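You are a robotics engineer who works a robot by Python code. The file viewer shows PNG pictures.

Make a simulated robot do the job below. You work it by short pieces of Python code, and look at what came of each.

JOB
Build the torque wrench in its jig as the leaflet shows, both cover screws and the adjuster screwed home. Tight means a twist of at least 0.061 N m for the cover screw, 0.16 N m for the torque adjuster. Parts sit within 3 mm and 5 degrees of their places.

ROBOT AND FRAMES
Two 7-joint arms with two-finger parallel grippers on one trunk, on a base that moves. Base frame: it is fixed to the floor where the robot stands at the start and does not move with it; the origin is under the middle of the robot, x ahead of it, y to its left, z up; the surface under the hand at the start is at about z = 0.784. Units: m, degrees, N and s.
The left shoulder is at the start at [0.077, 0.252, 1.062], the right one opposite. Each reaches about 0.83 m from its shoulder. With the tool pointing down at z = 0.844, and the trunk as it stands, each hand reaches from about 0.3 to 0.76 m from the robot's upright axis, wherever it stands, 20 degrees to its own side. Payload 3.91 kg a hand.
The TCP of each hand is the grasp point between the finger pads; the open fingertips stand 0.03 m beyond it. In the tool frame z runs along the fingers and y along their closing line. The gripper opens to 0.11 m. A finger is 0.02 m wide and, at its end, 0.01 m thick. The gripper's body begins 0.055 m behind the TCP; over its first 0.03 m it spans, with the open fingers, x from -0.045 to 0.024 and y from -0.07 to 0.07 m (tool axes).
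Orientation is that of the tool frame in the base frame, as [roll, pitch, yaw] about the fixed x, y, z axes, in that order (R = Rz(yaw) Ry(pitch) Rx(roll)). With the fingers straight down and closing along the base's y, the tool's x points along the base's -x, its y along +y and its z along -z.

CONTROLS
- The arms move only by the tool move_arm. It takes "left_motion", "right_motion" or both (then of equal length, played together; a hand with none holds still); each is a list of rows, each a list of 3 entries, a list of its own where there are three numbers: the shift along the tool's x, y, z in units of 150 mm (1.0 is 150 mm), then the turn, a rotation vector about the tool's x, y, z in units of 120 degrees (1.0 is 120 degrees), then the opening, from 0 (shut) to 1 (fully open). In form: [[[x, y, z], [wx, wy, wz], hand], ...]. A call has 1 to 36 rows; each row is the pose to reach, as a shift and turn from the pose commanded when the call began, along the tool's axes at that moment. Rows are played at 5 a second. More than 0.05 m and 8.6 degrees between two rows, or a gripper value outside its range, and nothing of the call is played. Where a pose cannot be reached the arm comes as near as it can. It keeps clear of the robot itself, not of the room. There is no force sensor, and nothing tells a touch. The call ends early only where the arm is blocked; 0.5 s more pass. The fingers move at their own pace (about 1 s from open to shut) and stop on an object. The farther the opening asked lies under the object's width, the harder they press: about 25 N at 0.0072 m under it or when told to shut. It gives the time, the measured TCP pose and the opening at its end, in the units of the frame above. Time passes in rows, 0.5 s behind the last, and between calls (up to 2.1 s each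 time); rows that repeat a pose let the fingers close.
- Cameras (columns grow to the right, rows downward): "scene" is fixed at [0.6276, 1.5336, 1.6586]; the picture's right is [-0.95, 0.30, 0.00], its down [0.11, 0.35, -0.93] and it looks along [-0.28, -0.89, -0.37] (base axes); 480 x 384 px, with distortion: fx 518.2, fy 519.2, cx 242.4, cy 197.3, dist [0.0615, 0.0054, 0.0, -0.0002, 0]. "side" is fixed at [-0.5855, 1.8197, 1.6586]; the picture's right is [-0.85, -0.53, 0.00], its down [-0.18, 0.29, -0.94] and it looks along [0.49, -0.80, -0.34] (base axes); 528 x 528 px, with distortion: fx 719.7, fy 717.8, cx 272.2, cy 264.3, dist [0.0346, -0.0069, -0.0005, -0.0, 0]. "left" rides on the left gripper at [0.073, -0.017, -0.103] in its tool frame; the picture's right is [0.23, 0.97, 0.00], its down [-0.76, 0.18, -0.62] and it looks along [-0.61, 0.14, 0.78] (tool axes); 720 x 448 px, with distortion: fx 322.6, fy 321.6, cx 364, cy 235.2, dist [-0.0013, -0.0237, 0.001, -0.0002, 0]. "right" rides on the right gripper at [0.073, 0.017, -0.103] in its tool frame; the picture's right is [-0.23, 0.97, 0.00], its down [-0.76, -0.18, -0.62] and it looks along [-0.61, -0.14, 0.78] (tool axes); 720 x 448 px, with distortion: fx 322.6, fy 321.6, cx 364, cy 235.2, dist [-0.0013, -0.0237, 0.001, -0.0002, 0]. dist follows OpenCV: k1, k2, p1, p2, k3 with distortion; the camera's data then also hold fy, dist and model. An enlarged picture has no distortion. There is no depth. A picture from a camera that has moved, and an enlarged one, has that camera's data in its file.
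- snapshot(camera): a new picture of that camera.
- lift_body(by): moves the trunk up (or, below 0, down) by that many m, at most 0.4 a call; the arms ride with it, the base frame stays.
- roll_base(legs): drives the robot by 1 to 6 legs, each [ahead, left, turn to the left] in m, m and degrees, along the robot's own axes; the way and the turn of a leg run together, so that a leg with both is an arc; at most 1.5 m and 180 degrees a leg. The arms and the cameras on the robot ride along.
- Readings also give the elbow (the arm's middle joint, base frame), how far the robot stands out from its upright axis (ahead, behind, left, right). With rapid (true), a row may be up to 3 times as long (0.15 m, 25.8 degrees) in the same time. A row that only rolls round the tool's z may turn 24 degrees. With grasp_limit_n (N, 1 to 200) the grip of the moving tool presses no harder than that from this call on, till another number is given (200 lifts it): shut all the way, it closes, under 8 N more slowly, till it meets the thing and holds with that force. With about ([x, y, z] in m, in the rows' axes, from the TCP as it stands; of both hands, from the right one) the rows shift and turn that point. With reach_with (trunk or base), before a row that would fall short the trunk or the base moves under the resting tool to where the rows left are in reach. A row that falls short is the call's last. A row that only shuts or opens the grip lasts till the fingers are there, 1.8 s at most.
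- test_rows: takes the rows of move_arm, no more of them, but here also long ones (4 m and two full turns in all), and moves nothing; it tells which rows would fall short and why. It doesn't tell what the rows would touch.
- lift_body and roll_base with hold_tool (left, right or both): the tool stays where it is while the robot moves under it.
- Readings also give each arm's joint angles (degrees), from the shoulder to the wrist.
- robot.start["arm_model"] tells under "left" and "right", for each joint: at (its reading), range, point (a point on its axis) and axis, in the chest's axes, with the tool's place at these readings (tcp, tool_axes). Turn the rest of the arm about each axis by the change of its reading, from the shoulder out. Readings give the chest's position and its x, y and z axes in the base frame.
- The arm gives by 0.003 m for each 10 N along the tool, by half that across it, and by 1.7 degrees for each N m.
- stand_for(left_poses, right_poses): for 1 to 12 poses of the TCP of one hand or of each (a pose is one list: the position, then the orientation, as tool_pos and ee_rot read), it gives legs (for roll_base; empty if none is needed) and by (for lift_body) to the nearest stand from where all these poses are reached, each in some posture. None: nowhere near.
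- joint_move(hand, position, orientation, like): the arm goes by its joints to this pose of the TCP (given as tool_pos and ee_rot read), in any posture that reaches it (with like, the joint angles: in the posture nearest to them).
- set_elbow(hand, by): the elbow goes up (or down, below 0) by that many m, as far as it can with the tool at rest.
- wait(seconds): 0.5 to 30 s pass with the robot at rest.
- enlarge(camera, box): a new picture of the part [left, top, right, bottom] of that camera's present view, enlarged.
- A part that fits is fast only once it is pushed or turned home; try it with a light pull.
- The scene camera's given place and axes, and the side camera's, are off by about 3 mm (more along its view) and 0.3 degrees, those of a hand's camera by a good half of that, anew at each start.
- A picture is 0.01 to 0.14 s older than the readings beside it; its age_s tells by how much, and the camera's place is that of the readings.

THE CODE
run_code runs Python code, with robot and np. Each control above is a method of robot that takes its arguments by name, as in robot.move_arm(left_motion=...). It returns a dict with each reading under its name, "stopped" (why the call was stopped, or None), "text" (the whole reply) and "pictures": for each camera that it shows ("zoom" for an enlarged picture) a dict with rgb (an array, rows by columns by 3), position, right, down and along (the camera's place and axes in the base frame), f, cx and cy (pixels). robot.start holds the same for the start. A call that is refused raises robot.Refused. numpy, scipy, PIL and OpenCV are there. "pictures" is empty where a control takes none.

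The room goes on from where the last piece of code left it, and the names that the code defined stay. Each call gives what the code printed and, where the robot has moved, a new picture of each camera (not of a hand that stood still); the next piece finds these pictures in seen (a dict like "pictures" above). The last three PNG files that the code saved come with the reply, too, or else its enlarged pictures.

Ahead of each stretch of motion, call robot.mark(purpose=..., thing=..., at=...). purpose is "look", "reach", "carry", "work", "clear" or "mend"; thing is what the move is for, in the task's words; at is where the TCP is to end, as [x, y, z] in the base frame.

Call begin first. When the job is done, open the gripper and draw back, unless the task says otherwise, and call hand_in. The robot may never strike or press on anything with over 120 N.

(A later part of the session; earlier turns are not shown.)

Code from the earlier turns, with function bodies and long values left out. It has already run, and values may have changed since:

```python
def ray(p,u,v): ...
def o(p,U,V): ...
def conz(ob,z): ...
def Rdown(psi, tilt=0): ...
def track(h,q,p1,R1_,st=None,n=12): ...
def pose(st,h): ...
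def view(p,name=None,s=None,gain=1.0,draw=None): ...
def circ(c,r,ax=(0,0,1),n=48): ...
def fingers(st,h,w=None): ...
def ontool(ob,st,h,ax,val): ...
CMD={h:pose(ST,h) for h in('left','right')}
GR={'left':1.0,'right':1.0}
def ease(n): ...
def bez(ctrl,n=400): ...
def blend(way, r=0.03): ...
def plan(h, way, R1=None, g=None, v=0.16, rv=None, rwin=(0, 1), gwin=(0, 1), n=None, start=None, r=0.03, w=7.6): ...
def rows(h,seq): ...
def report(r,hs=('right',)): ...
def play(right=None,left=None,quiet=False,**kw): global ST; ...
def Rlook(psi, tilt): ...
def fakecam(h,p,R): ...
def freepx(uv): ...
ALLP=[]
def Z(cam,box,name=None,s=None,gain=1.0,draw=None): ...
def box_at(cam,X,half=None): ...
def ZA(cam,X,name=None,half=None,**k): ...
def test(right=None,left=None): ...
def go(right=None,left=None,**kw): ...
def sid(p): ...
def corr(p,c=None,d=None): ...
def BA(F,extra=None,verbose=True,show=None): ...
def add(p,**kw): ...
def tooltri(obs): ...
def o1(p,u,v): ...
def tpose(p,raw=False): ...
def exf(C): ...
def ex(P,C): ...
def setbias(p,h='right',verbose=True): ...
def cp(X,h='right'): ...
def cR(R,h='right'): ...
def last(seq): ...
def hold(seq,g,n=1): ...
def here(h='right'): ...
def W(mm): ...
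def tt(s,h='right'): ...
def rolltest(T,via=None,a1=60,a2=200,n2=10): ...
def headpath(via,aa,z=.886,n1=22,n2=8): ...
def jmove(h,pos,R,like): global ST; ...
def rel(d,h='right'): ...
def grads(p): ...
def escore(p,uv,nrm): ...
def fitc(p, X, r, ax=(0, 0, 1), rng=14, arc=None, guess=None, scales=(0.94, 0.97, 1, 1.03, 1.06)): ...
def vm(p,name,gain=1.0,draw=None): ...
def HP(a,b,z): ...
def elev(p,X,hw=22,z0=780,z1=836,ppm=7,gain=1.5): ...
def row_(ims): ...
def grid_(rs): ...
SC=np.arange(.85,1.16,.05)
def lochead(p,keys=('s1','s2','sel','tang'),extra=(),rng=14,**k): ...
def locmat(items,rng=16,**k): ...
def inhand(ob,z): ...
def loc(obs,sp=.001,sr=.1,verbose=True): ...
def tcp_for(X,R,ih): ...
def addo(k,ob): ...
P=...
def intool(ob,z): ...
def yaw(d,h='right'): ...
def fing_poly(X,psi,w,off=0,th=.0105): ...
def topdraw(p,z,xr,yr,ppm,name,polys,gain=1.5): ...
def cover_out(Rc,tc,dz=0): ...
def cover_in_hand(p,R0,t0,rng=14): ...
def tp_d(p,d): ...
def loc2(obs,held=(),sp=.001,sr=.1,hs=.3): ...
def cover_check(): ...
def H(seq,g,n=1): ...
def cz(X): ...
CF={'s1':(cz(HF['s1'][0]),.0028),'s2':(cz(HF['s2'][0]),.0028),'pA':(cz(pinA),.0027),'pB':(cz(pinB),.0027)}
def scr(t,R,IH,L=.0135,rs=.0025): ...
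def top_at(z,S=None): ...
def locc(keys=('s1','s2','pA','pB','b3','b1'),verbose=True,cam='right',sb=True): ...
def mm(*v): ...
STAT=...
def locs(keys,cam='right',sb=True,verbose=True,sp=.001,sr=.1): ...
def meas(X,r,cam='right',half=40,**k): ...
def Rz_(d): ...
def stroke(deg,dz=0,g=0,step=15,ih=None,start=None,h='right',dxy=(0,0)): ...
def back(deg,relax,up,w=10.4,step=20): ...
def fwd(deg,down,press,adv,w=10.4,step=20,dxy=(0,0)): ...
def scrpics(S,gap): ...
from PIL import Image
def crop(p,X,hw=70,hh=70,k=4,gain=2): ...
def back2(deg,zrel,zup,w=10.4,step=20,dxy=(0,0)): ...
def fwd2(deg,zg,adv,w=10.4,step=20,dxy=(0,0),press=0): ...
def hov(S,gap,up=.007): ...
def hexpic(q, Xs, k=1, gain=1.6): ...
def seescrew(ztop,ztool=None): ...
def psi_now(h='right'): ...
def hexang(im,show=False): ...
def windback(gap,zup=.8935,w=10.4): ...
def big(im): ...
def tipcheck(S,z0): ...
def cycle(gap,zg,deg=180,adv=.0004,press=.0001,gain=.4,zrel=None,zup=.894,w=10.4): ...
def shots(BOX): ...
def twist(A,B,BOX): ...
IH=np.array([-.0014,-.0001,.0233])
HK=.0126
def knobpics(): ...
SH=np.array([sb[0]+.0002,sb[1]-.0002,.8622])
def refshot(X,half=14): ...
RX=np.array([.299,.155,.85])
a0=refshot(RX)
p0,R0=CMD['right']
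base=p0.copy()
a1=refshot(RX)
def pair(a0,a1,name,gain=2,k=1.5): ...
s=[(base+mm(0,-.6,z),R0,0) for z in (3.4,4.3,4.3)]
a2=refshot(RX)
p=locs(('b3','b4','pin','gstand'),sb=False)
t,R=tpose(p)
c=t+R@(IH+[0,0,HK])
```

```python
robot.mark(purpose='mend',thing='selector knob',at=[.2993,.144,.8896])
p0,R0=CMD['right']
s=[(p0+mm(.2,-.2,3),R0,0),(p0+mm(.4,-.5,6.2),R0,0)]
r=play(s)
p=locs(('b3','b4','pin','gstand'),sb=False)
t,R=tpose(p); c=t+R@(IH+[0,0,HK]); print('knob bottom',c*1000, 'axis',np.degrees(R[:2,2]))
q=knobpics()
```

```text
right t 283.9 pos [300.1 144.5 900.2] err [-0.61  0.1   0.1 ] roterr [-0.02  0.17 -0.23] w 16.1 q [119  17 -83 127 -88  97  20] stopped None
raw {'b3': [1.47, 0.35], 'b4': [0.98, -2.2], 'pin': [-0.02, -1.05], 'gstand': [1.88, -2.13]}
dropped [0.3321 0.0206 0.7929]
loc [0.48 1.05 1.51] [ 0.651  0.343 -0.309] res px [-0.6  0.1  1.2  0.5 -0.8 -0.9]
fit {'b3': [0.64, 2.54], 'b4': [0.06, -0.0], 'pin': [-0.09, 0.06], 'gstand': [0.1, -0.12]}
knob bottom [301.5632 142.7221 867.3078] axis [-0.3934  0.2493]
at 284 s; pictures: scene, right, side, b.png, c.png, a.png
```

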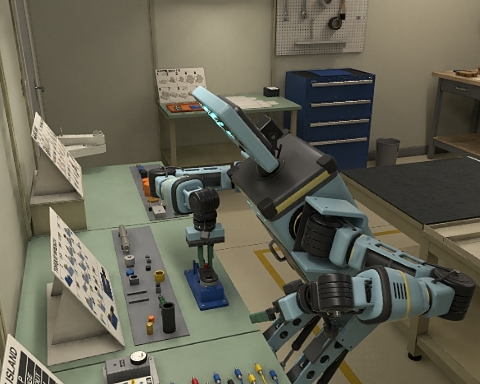

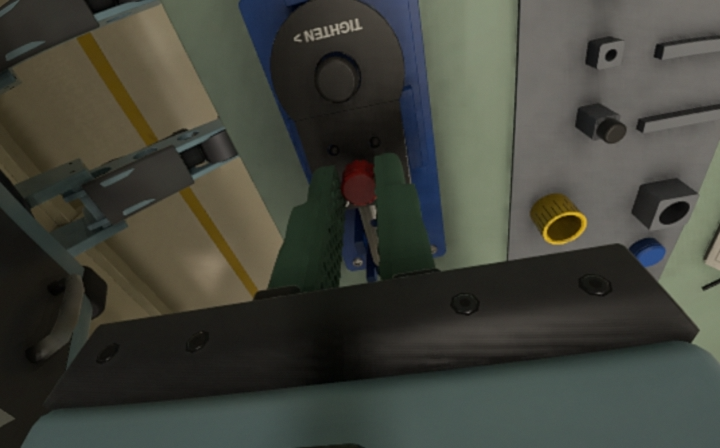

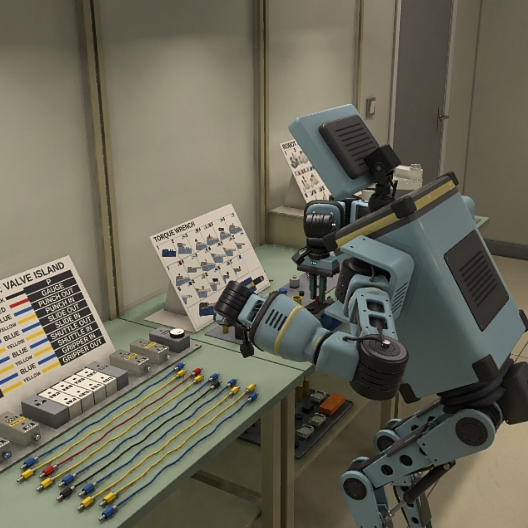

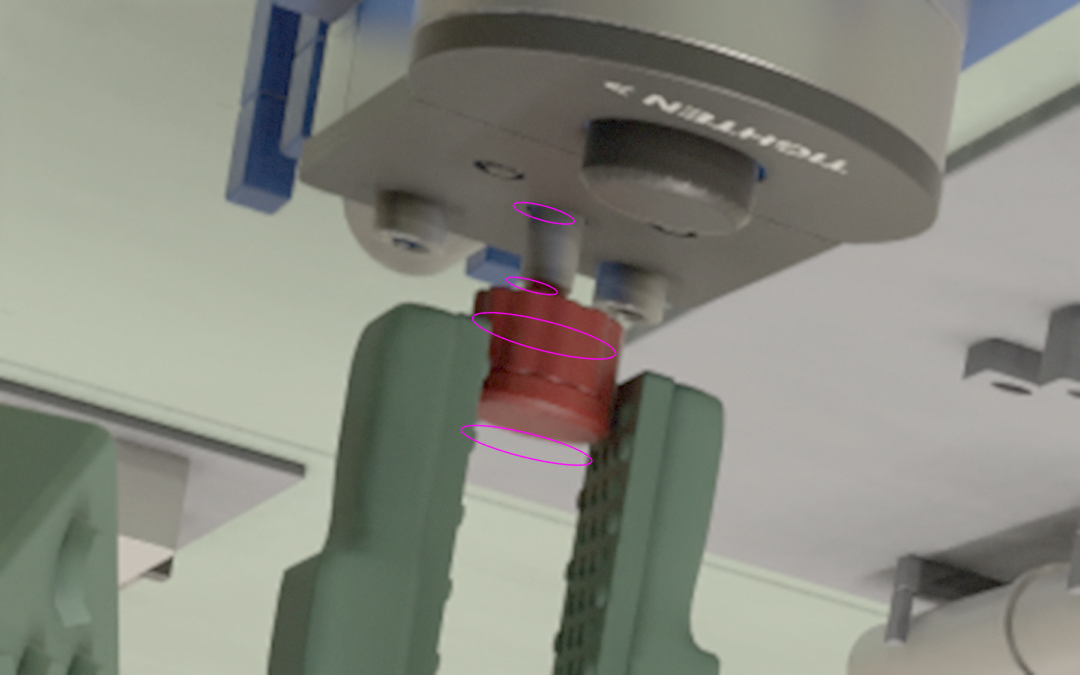

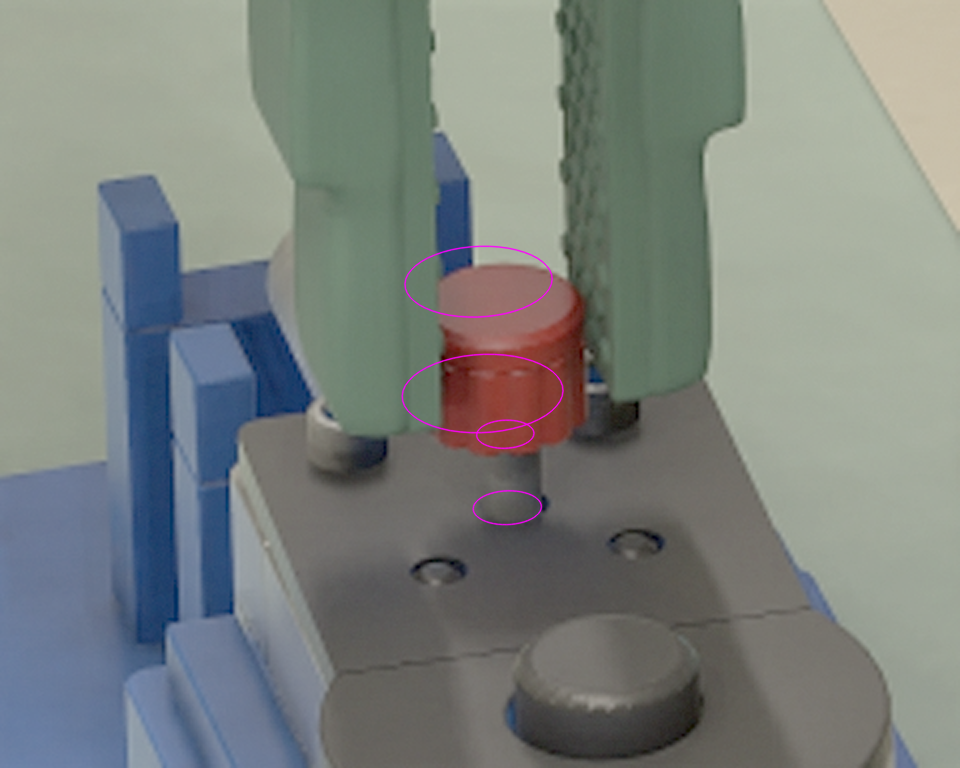

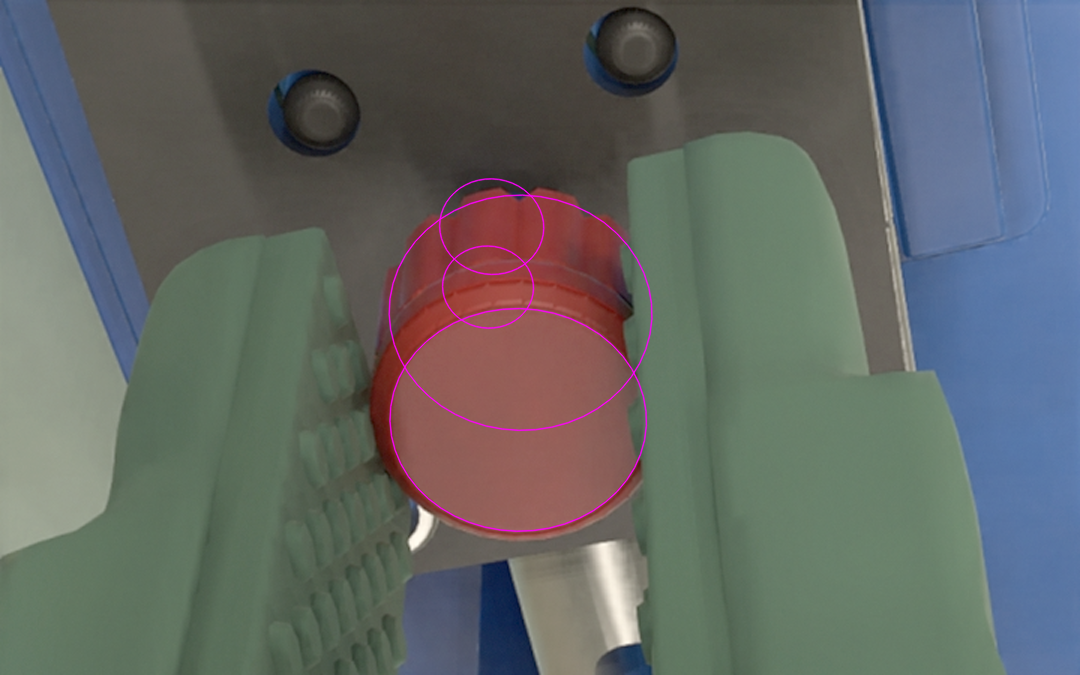

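```python
robot.mark(purpose='work',thing='selector knob',at=[.2993,.144,.8896])
p0,R0=CMD['right']; base=p0.copy(); base[2]=.8896; base[0]-=.0001
s=[(base+mm(0,0,z),R0,0) for z in (9,7,4,1,-2,-5,-8,-10,-10)]
r=play(s)
a0=refshot(RX)
CF2={k:(CF[k][0]+mm(-.57,.85,0),CF[k][1]) for k in ('pA','pB')}; STAT.update(CF2)
p=locs(('pA','pB','b3','b4','pin','gstand'),sb=False)
t,R=tpose(p); c=t+R@(IH+[0,0,HK]); print('knob bottom',c*1000, 'axis',np.degrees(R[:2,2]))
q=knobpics()
ob=fitc(q,t+R@IH,.0073,scales=SC); print(intool(ob,IH[2])*1000)
```

```text
right t 285.8 pos [299.6 143.3 884.9] err [-1.01 -1.1   5.3 ] roterr [ 0.18  0.17 -0.13] w 16.2 q [118  18 -84 127 -90  96  20] stopped None
raw {'pA': [-0.61, 0.56], 'pB': [-0.55, 0.92], 'b3': [-1.33, -0.07], 'b4': [-1.45, 0.05], 'pin': [-0.8, -0.46], 'gstand': [-1.96, 2.17]}
dropped [0.5113 0.0294 0.8074]
dropped [0.3092 0.1529 0.8538]
loc [ 0.65 -0.56 -0.04] [ 0.138 -0.022  0.306] res px [-0.   0.4  0.3  0.6 -0.2 -0.9 -0.  -0.4]
fit {'pA': [0.01, 0.02], 'pB': [0.06, 0.49], 'b3': [-0.02, 0.08], 'b4': [-0.02, -0.13], 'pin': [0.01, -0.03], 'gstand': [-0.93, 3.14]}
knob bottom [297.7803 141.1385 850.373 ] axis [ 0.001  -0.0256]
[-2.6666 -0.7795 23.3   ]
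at 286 s; pictures: scene, right, side, b.png, c.png, a.png
```

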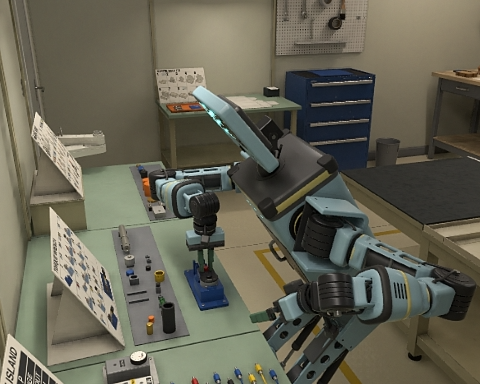

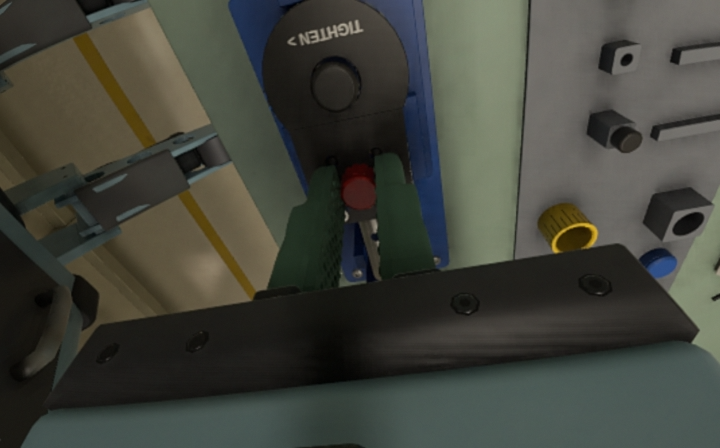

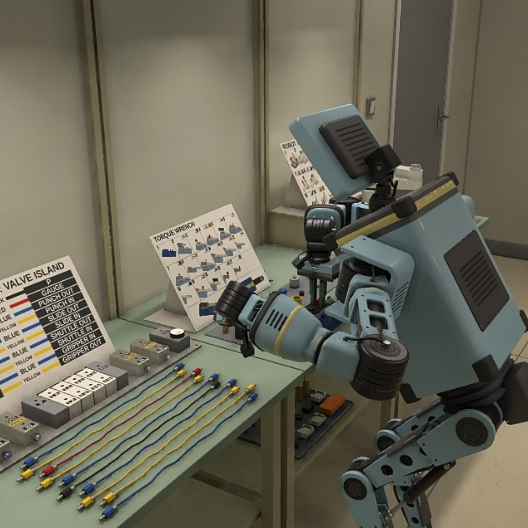

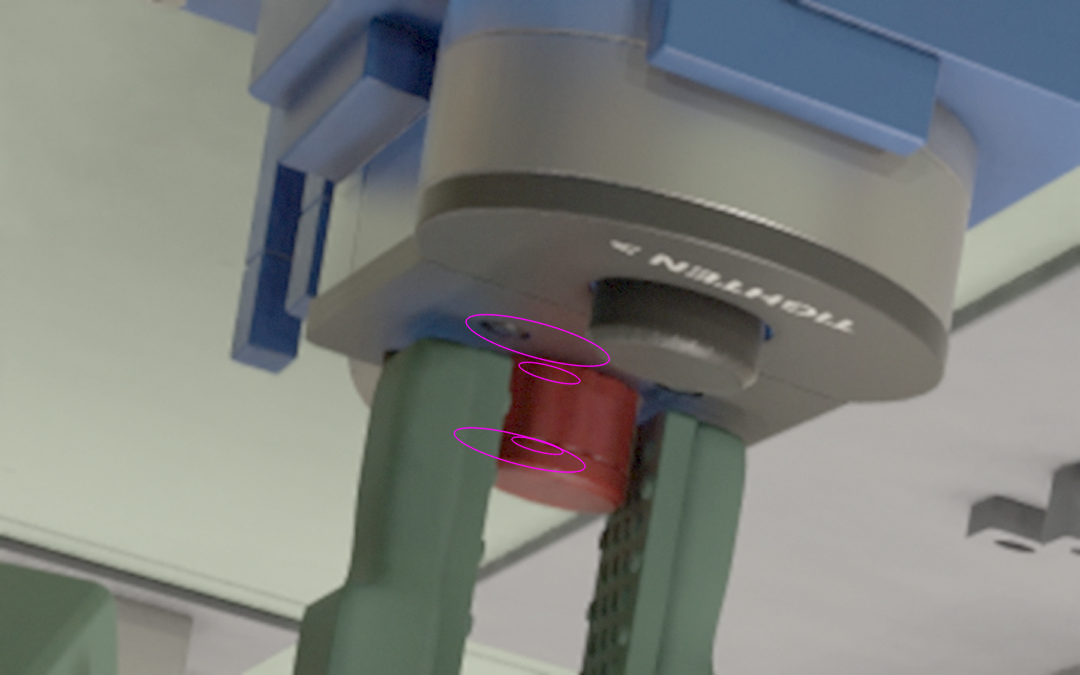

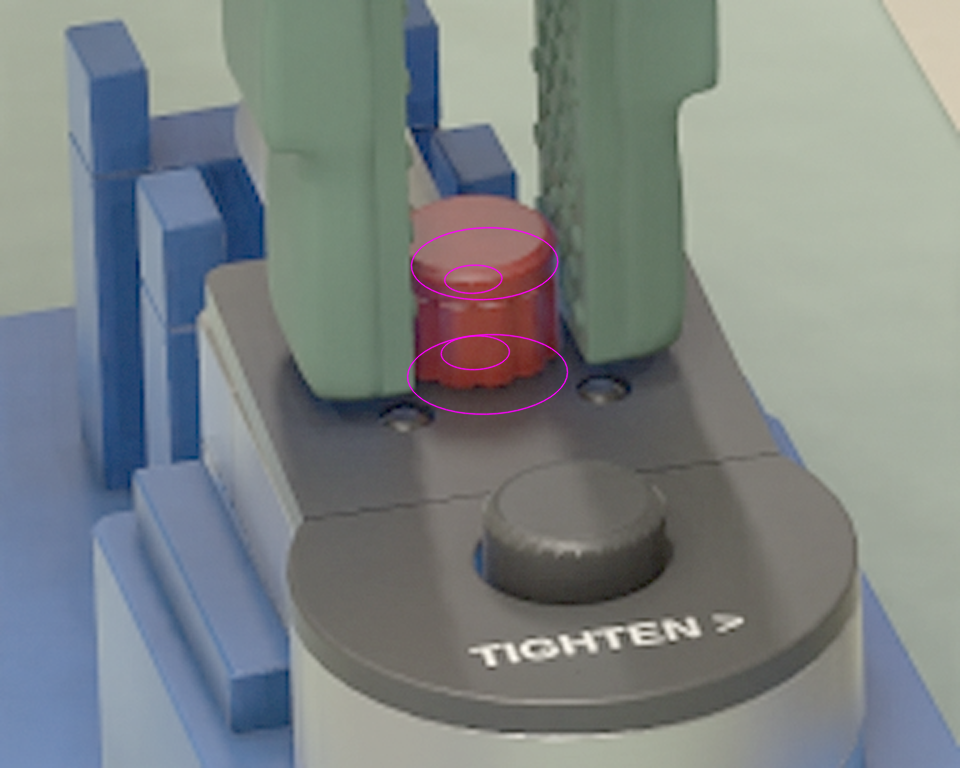

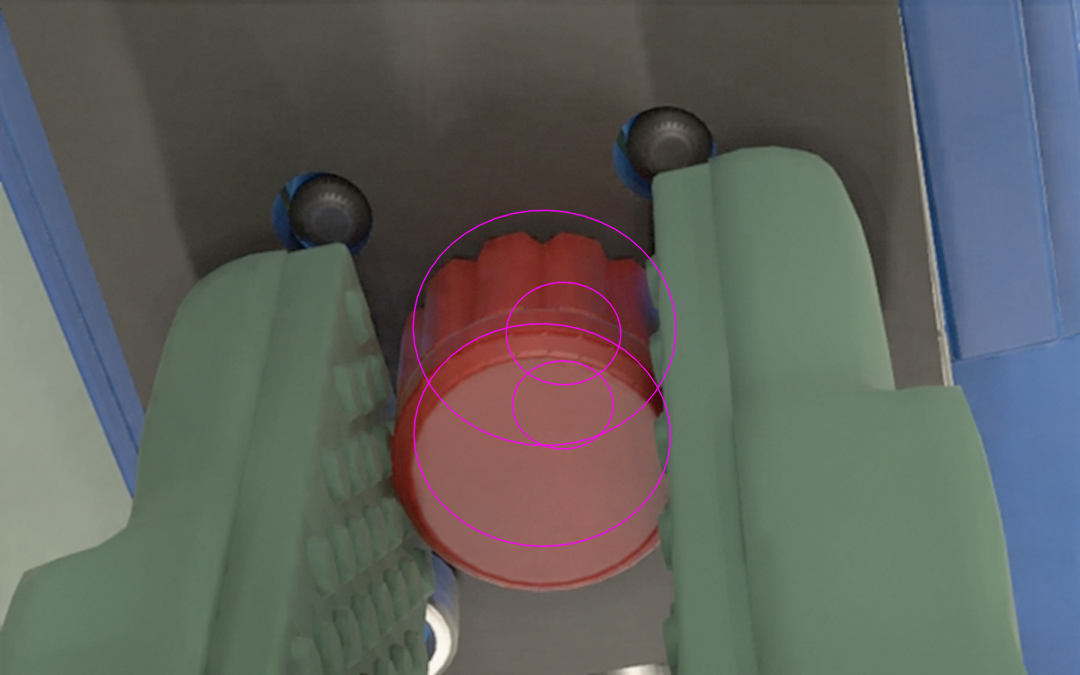

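```python
base[2]=.8858
s=[(base+mm(0,0,z),R0,0) for z in (-3,0,2,3.5,3.5)]
r=play(s)
a1=refshot(RX)
pair(a0,a1,'a.png')
q1=ZA('left',cz(SH),'b.png',half=10,gain=2.0)
```

```text
right t 286.8 pos [301.  143.3 886.8] err [ 0.39 -1.1  -2.5 ] roterr [-0.12  0.47 -0.23] w 16.1 q [120  18 -84 127 -89  96  20] stopped None
at 287 s; pictures: scene, side, a.png, b.png
```

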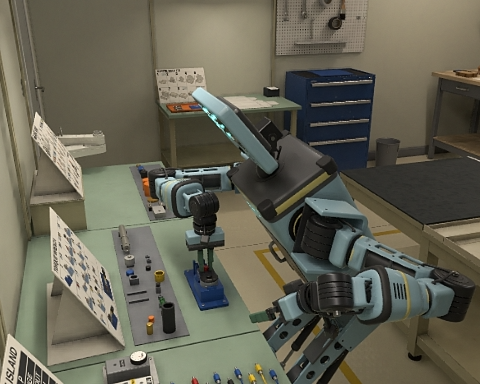

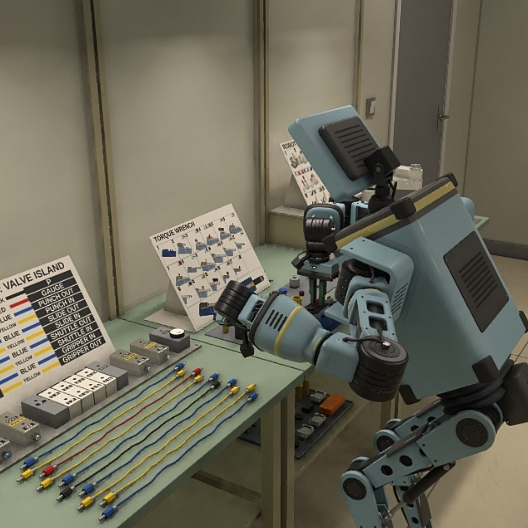

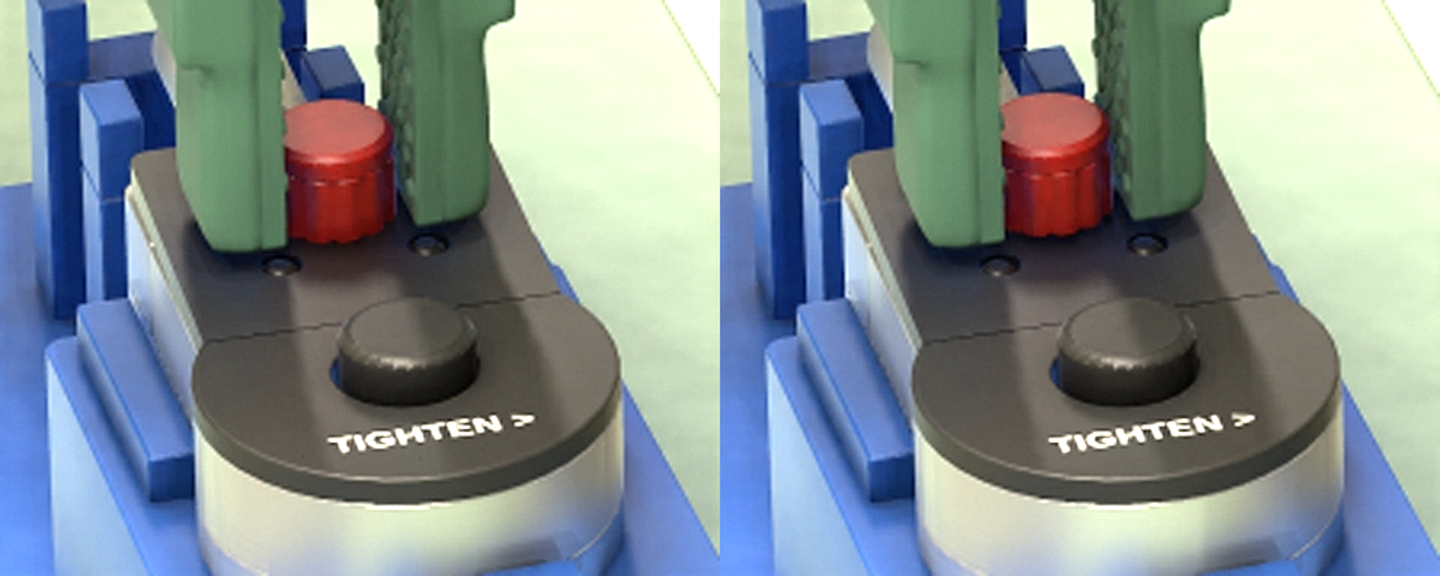

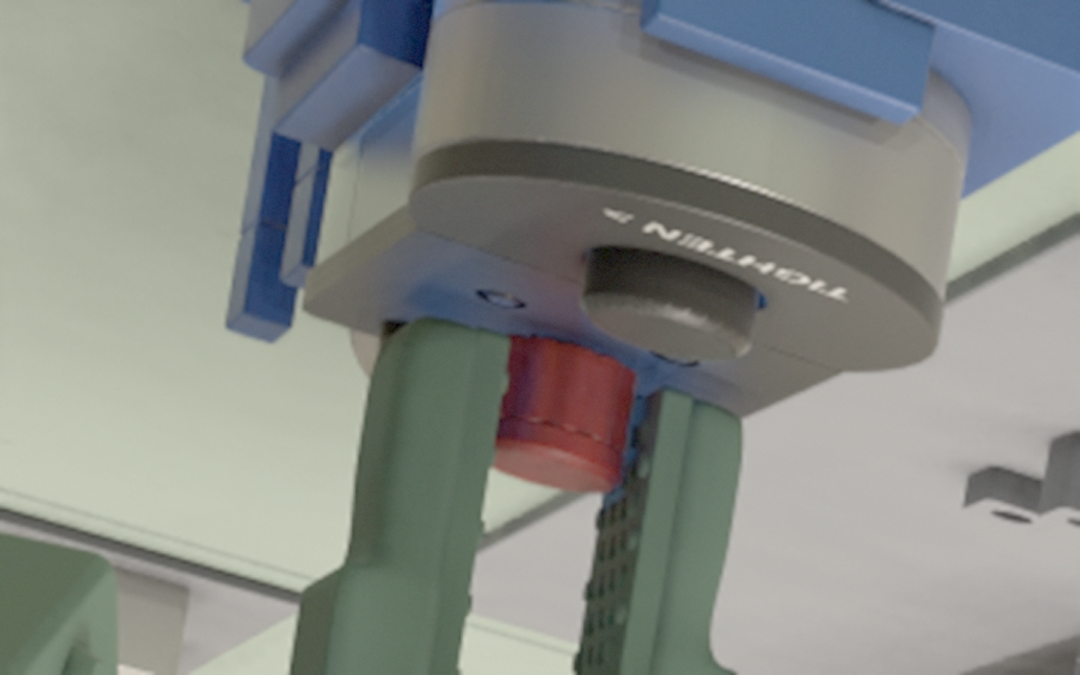

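```python
p0,R0=CMD['right']; g=23/110
robot.mark(purpose='clear',thing='selector knob',at=[.3,.144,.905])
b=p0.copy(); b[2]=.8858
s=[(b,R0,0),(b,R0,g),(b+[0,0,.006],R0,g),(b+[0,0,.018],R0,g)]
Rg=Rdown(90)
TG=np.array([.510,-.283,.803+.017])
V1=np.array([.510,-.245,.872])
s2=plan('right',[b+[.012,-.02,.038],b+[.07,-.11,.04],cp(V1+[-.02,.05,.02]),cp(V1)],cR(Rg),g=38/110,v=.2,gwin=(.1,.5),start=s[-1])
print(tt(s+s2))
r=play(s)
robot.mark(purpose='reach',thing='handle tube',at=[float(v) for v in TG])
r=play(s2)
p=ZA('right',P['tubehole']+[0,-.005,-.008],'a.png',half=75,gain=1.4,draw=[circ(P['tubehole'],.0034)])
pv=ZA('right',P['tubehole']+[0,-.06,-.008],'b.png',half=130,gain=1.4)
ps=ZA('scene',RX,'c.png',half=14,gain=1.6)
```

```text
OK
right t 288.2 pos [298.5 143.9 904.2] err [-2.11 -0.5   0.4 ] roterr [ 0.08  0.17 -0.23] w 23.2 q [121  17 -82 127 -86  97  20] stopped None
right t 291.5 pos [ 510.5 -242.4  873.3] err [0.55 2.24 1.64] roterr [ 0.09 -0.03 -0.17] w 38.1 q [113  63 -77  92 -94  94 -62] stopped None
at 291 s; pictures: scene, right, side, a.png, b.png, c.png
```

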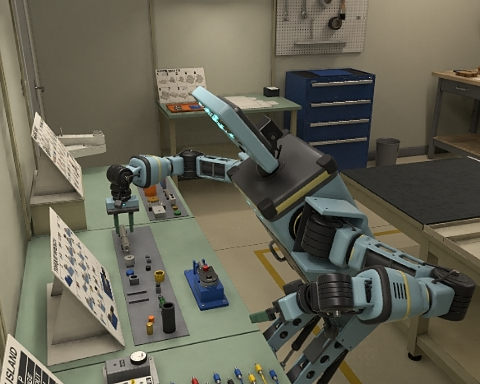

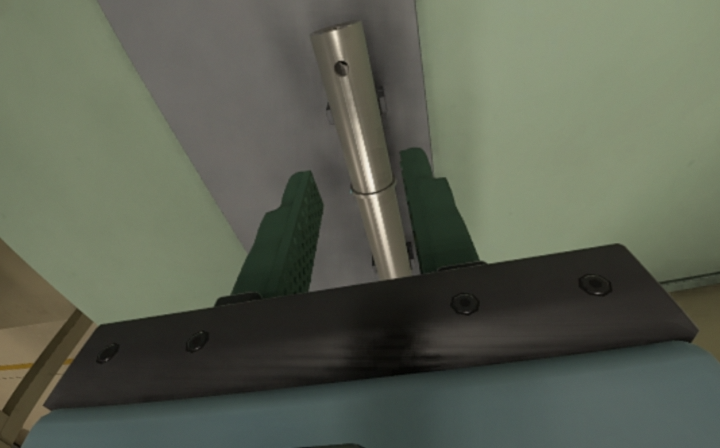

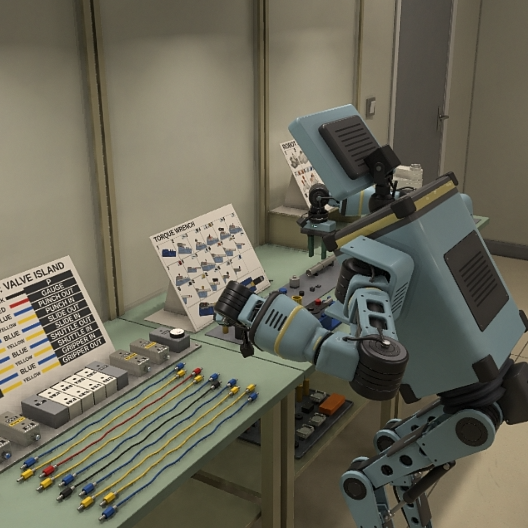

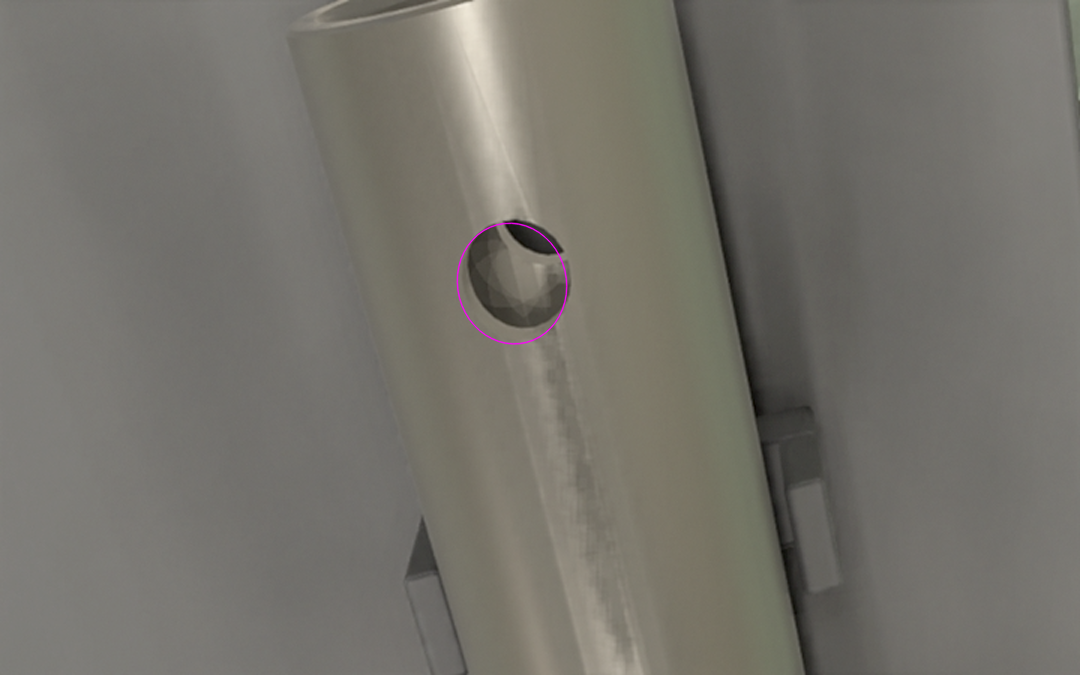

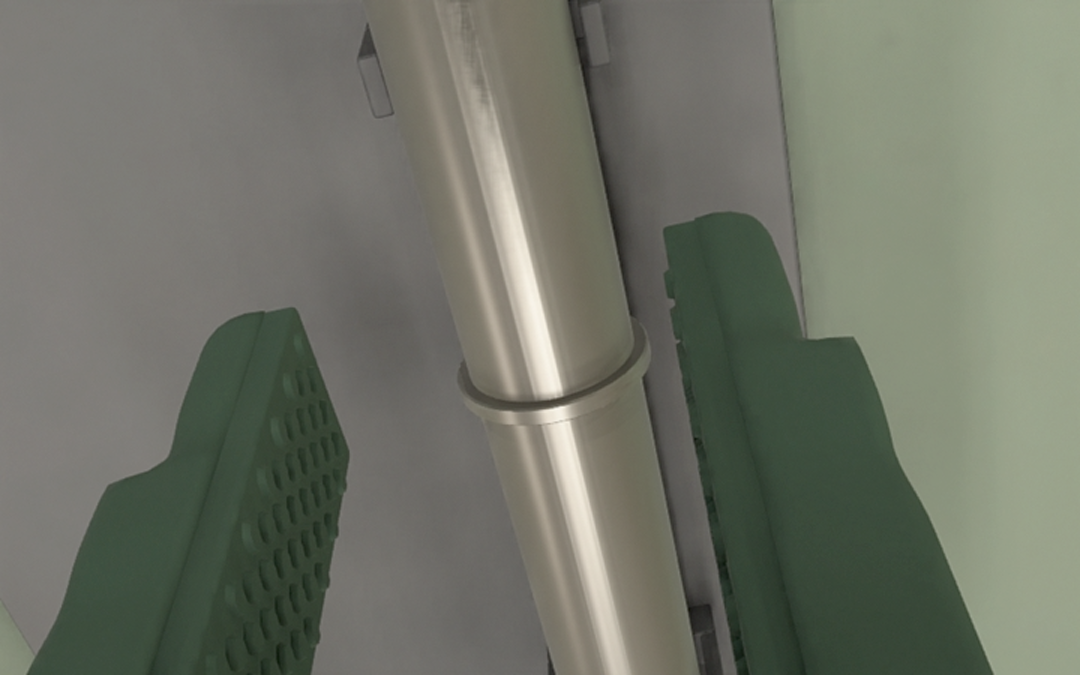

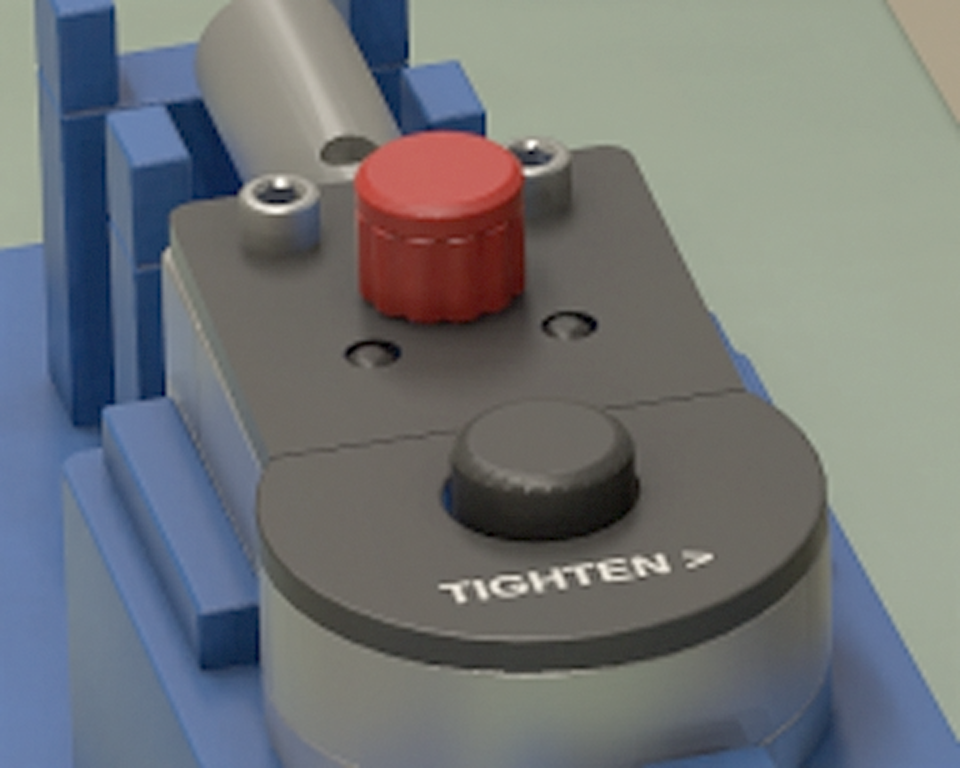

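```python
from scipy.optimize import least_squares
def rayof(ob):
    oo,d=ray(corr(ob[0]),ob[1],ob[2]); return np.array(oo),np.array(d)/np.linalg.norm(d)
def sil_res(obs,A,ax,r):
    out=[]
    for ob in obs:
        oo,d=rayof(ob); n=np.cross(d,ax); n/=np.linalg.norm(n)
        out.append(abs((oo-A)@n)-r)
    return out
def on_cyl(ob,A,ax,r):
    oo,d=rayof(ob); w=oo-A; wp=w-(w@ax)*ax; dp=d-(d@ax)*ax
    a=dp@dp; b=2*wp@dp; c=wp@wp-r*r; disc=b*b-4*a*c
    t=(-b-np.sqrt(max(disc,0)))/(2*a); return oo+t*d
sil=[o(p,*u) for u in [(288,42),(360,300),(424,517),(466,672),(672,3),(715,205),(758,415),(803,670)]]+[o(pv,*u) for u in [(365,3),(420,195),(465,362),(484,420),(548,650),(568,3),(600,160),(630,315),(647,400),(697,672)]]
def f(x):
    A=np.array([x[0],-.2,.803]); ax=np.array([x[1],1,x[3]]); ax/=np.linalg.norm(ax)
    return np.array(sil_res(sil,A,ax,x[2])+[x[3]*.02])*1000
res=least_squares(f,[.51,0,.0125,0]); x=res.x; print(x*[1000,57.3,1000,57.3],np.round(res.fun,2))
A=np.array([x[0],-.2,.803]); ax=np.array([x[1],1,x[3]]); ax/=np.linalg.norm(ax); rT=x[2]
hp=np.array([on_cyl(o(p,*u),A,ax,rT) for u in [(468,262),(480,233),(515,219),(550,232),(570,285),(557,315),(525,327),(487,307)]])
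rs=least_squares(lambda c:np.hypot(hp[:,0]-c[0],hp[:,1]-c[1])-c[2],[.51,-.2,.003]); print('hole',rs.x*1000,rs.fun*1000)
print('roll deg',np.degrees((rs.x[0]-(A[0]+ax[0]*(rs.x[1]-A[1])))/rT))
print('end',[np.round(on_cyl(o(p,*u),A,ax,rT)[1]*1000,1) for u in [(300,38),(350,27),(420,12),(470,0)]])
csil=[o(pv,457,380),o(pv,650,350)]; print('collar r',np.array(sil_res(csil,A,ax,0))*1000)
rc=np.mean(sil_res(csil,A,ax,0))
print('collar front',[np.round(on_cyl(o(pv,*u),A,ax,rc)[1]*1000,1) for u in [(480,403),(520,411),(570,404),(620,378)]])
print('collar rear',[np.round(on_cyl(o(pv,*u),A,ax,rc)[1]*1000,1) for u in [(484,418),(520,424),(570,418),(620,394)]])
print('cradle2',conz(o(pv,703,640),.803)*1000, 'cradle1',conz(o(p,815,535),.803)*1000)
dr=[circ(A+ax*(y-A[1]),rT,ax) for y in (-.188,-.27,-.36,-.37)]
ps=ZA('scene',np.array([.51,-.28,.803]),'a.png',half=20,gain=1.4,draw=dr)
ps2=ZA('side',np.array([.51,-.28,.803]),'b.png',half=24,gain=1.4,draw=dr)
```

```text
[510.9335   0.1384  12.0802   0.1293] [ 0.05  0.16  0.04  0.21 -0.2   0.04  0.2  -0.11 -0.2  -0.23  0.13 -0.21  0.05 -0.09  0.11  0.11  0.19 -0.24  0.05]
hole [ 510.6597 -201.3776    3.1203] [ 0.1422  0.1233 -0.0917 -0.1203  0.0594  0.1467 -0.0582 -0.2015]
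roll deg -1.2827629135943115
end [np.float64(-186.9), np.float64(-186.7), np.float64(-186.8), np.float64(-186.8)]
collar r [14.0316 14.0452]
collar front [np.float64(-267.2), np.float64(-267.5), np.float64(-267.6), np.float64(-267.2)]
collar rear [np.float64(-269.8), np.float64(-269.7), np.float64(-269.7), np.float64(-269.5)]
cradle2 [ 524.5006 -326.5766  803.    ] cradle1 [ 525.5161 -224.6261  803.    ]
at 291 s; pictures: a.png, b.png
```

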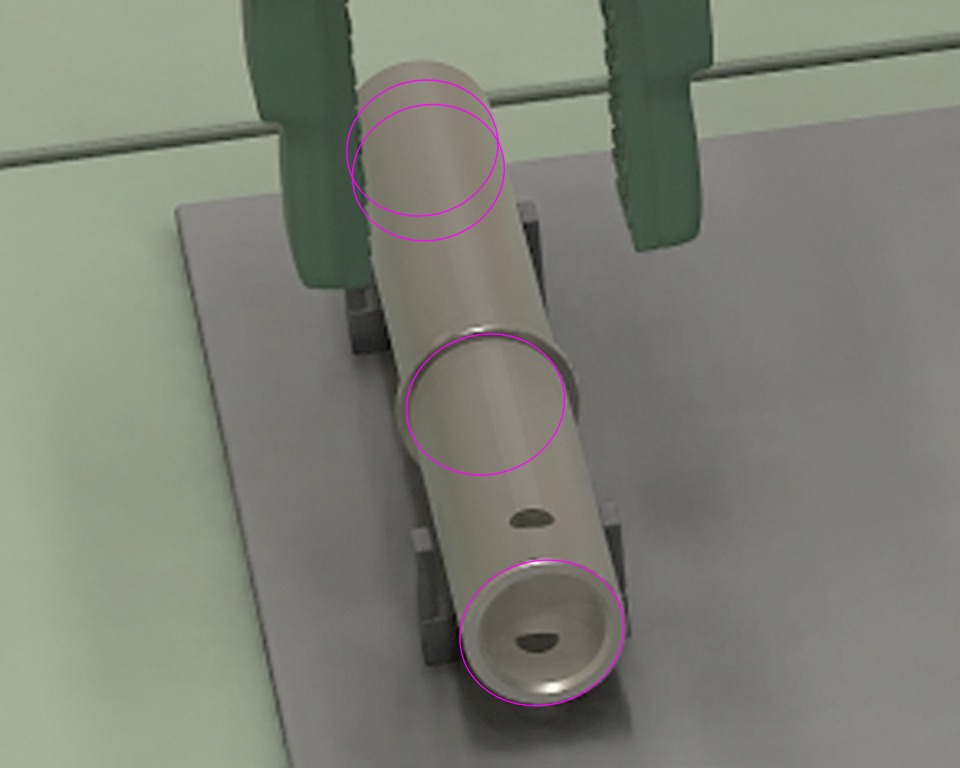

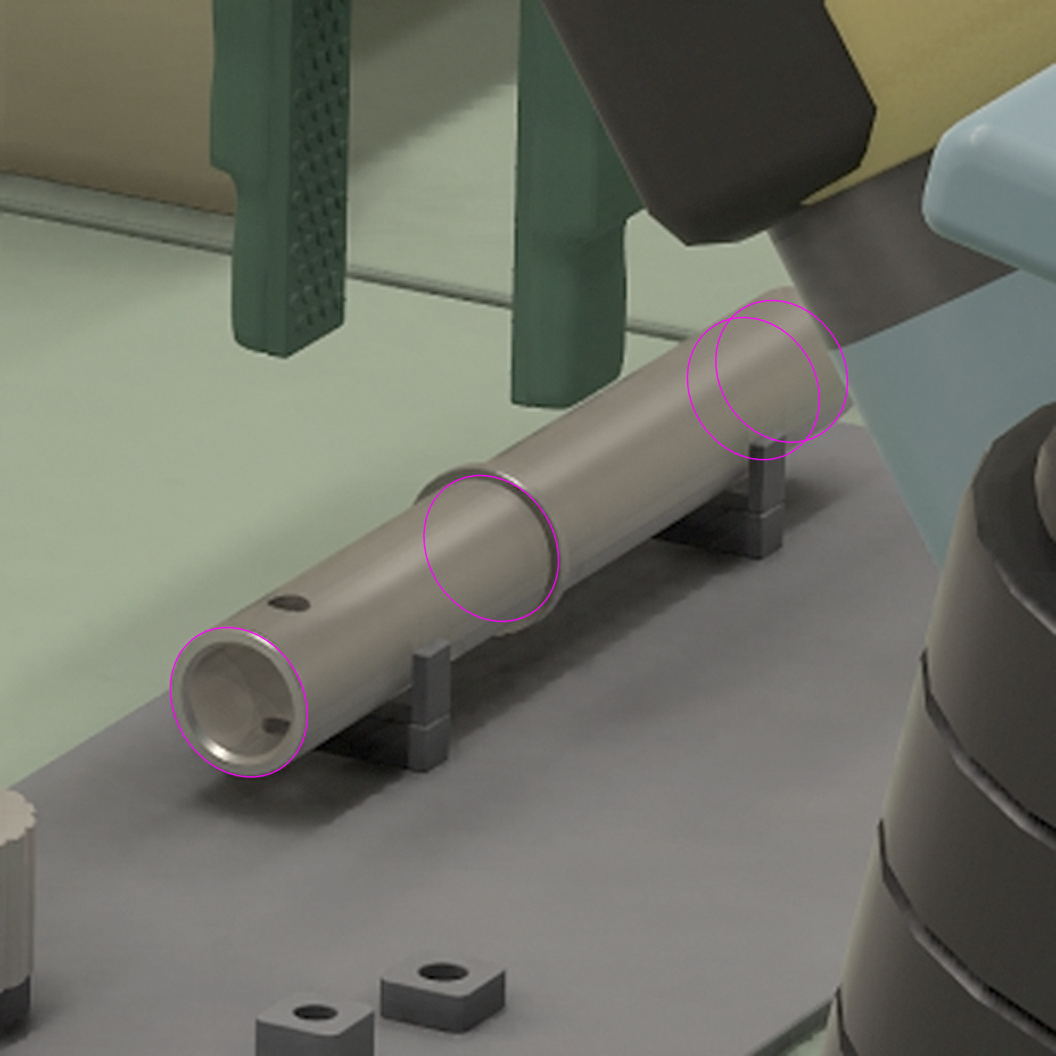

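```python
t,R=tpose(p); print(t*1000, CMD['right'][0]*1000)
yG=-.2824
Gt=A+ax*(yG-A[1])+[0,0,.017]
dcmd=(CMD['right'][0]-t)*np.array([.6,.4,.5])
Gc=Gt+dcmd; print(Gt*1000,Gc*1000)
p0,R0=CMD['right']; g=GR['right']
s=plan('right',[Gc+[0,0,.03],Gc+[0,0,.006]],R0,v=.1,r=.02)
s+=[(Gc+[0,0,.002],R0,g),(Gc,R0,g),(Gc,R0,g)]
r=play(s)
p1=ZA('right',np.array([.511,-.262,.808]),'a.png',half=110,gain=1.4)
```

```text
[ 508.946  -242.6693  873.4605] [ 509.9528 -244.6444  871.6589]
[ 510.7344 -282.3995  819.8141] [ 511.3385 -283.1896  818.9133]
right t 293.5 pos [ 510.6 -284.   818.3] err [-0.74 -0.81 -0.61] roterr [-0.01 -0.13 -0.17] w 38.1 q [109  64 -81  86 -96  87 -68] stopped None
at 294 s; pictures: scene, right, side, a.png
```

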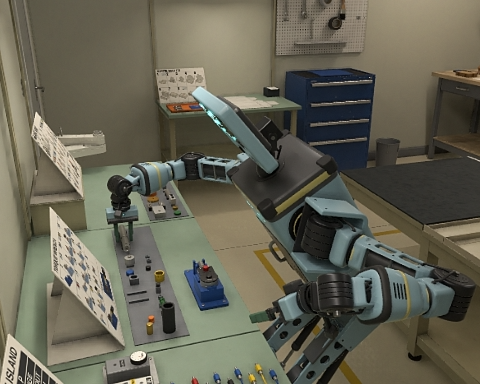

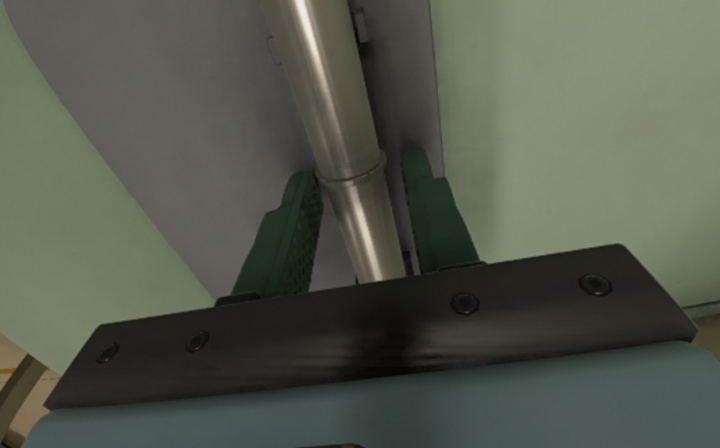

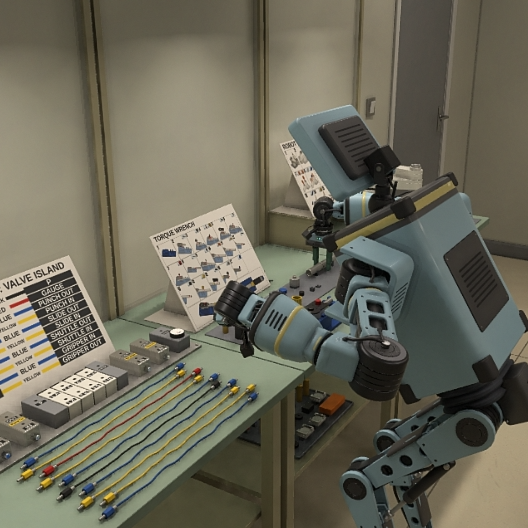

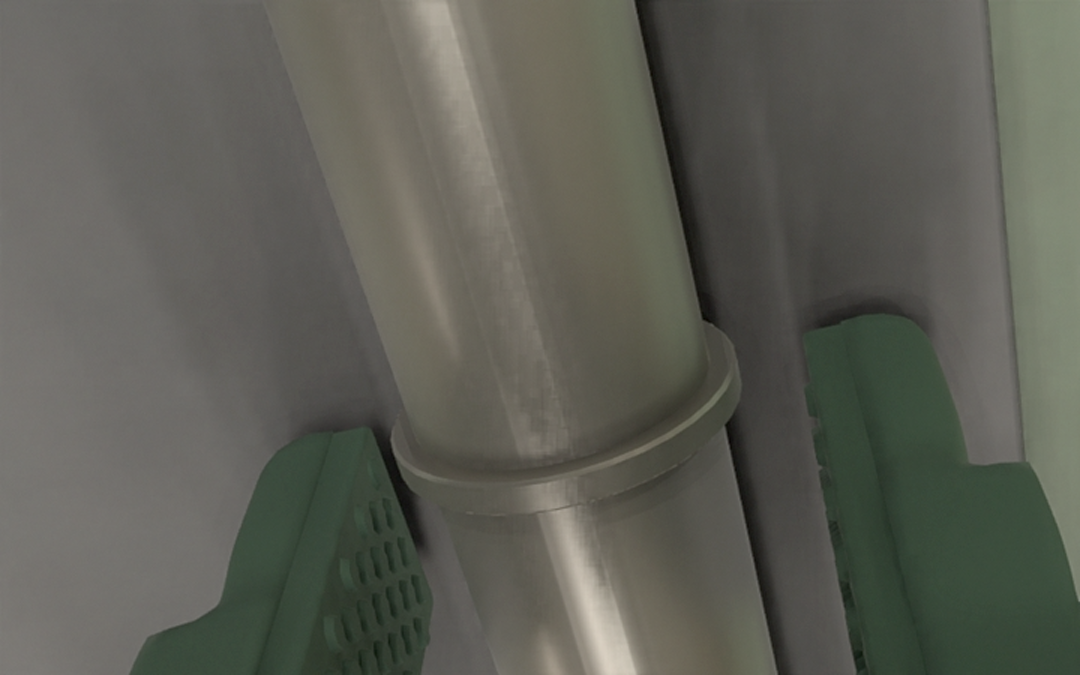

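```python
def tube_in_tool(p1,silp,colp,r=.01205,rc=.0140,zprior=None):
    t,R=tpose(p1)
    sil=[o(p1,*u) for u in silp]
    def f(x):
        A=t+R@np.array([0,x[0],x[1]]); a=R@np.array([1,x[2],x[3]]); a/=np.linalg.norm(a)
        return np.array(sil_res(sil,A,a,r)+[x[3]*.03])*1000
    res=least_squares(f,[0,.017,0,0]); x=res.x
    A=t+R@np.array([0,x[0],x[1]]); a=R@np.array([1,x[2],x[3]]); a/=np.linalg.norm(a)
    print('y,z mm',np.round(x[:2]*1000,2),'yaw,pitch',np.round(np.degrees(x[2:]),2),'rms',np.round(np.std(res.fun),2))
    print('collar rear x',[np.round((R.T@(on_cyl(o(p1,*u),A,a,rc)-t))[0]*1000,1) for u in colp])
    return x
xt=tube_in_tool(p1,[(268,3),(330,185),(403,410),(445,515),(497,672),(636,3),(668,160),(703,320),(727,430),(777,672)],[(445,510),(500,515),(580,504),(680,464)])
```

```text
y,z mm [ 0.16 15.46] yaw,pitch [0.2  0.05] rms 0.11
collar rear x [np.float64(13.2), np.float64(13.4), np.float64(13.4), np.float64(13.3)]
at 294 s; pictures: none, as the robot has not moved
```

```python
p0,R0=CMD['right']
r=play([(p0,R0,0)])
p1=ZA('right',np.array([.511,-.262,.808]),'a.png',half=110,gain=1.4)
# jig pictures from earlier stops, for the forks
cands=[a for a in ALLP if a['cam']=='right']
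print(len(ALLP))
ps=ZA('scene',np.array([.299,.075,.84]),'b.png',half=14,gain=1.6,draw=[circ(np.array([.299,y,.8398]),.0085,(0,1,0)) for y in (.0645,)]+[circ(np.array([.299,y,.8398]),.012,(0,1,0)) for y in (.05,.08)])
pl=ZA('left',np.array([.299,.075,.84]),'c.png',half=14,gain=1.8,draw=[circ(np.array([.299,y,.8398]),.0085,(0,1,0)) for y in (.0645,)]+[circ(np.array([.299,y,.8398]),.012,(0,1,0)) for y in (.05,.08)])
```

```text
right t 294.1 pos [ 511.  -284.   818.2] err [-0.34 -0.81 -0.71] roterr [-0.21 -0.23 -0.17] w 23.9 q [109  64 -81  86 -96  86 -68] stopped None
438
at 294 s; pictures: scene, right, side, a.png, b.png, c.png
```

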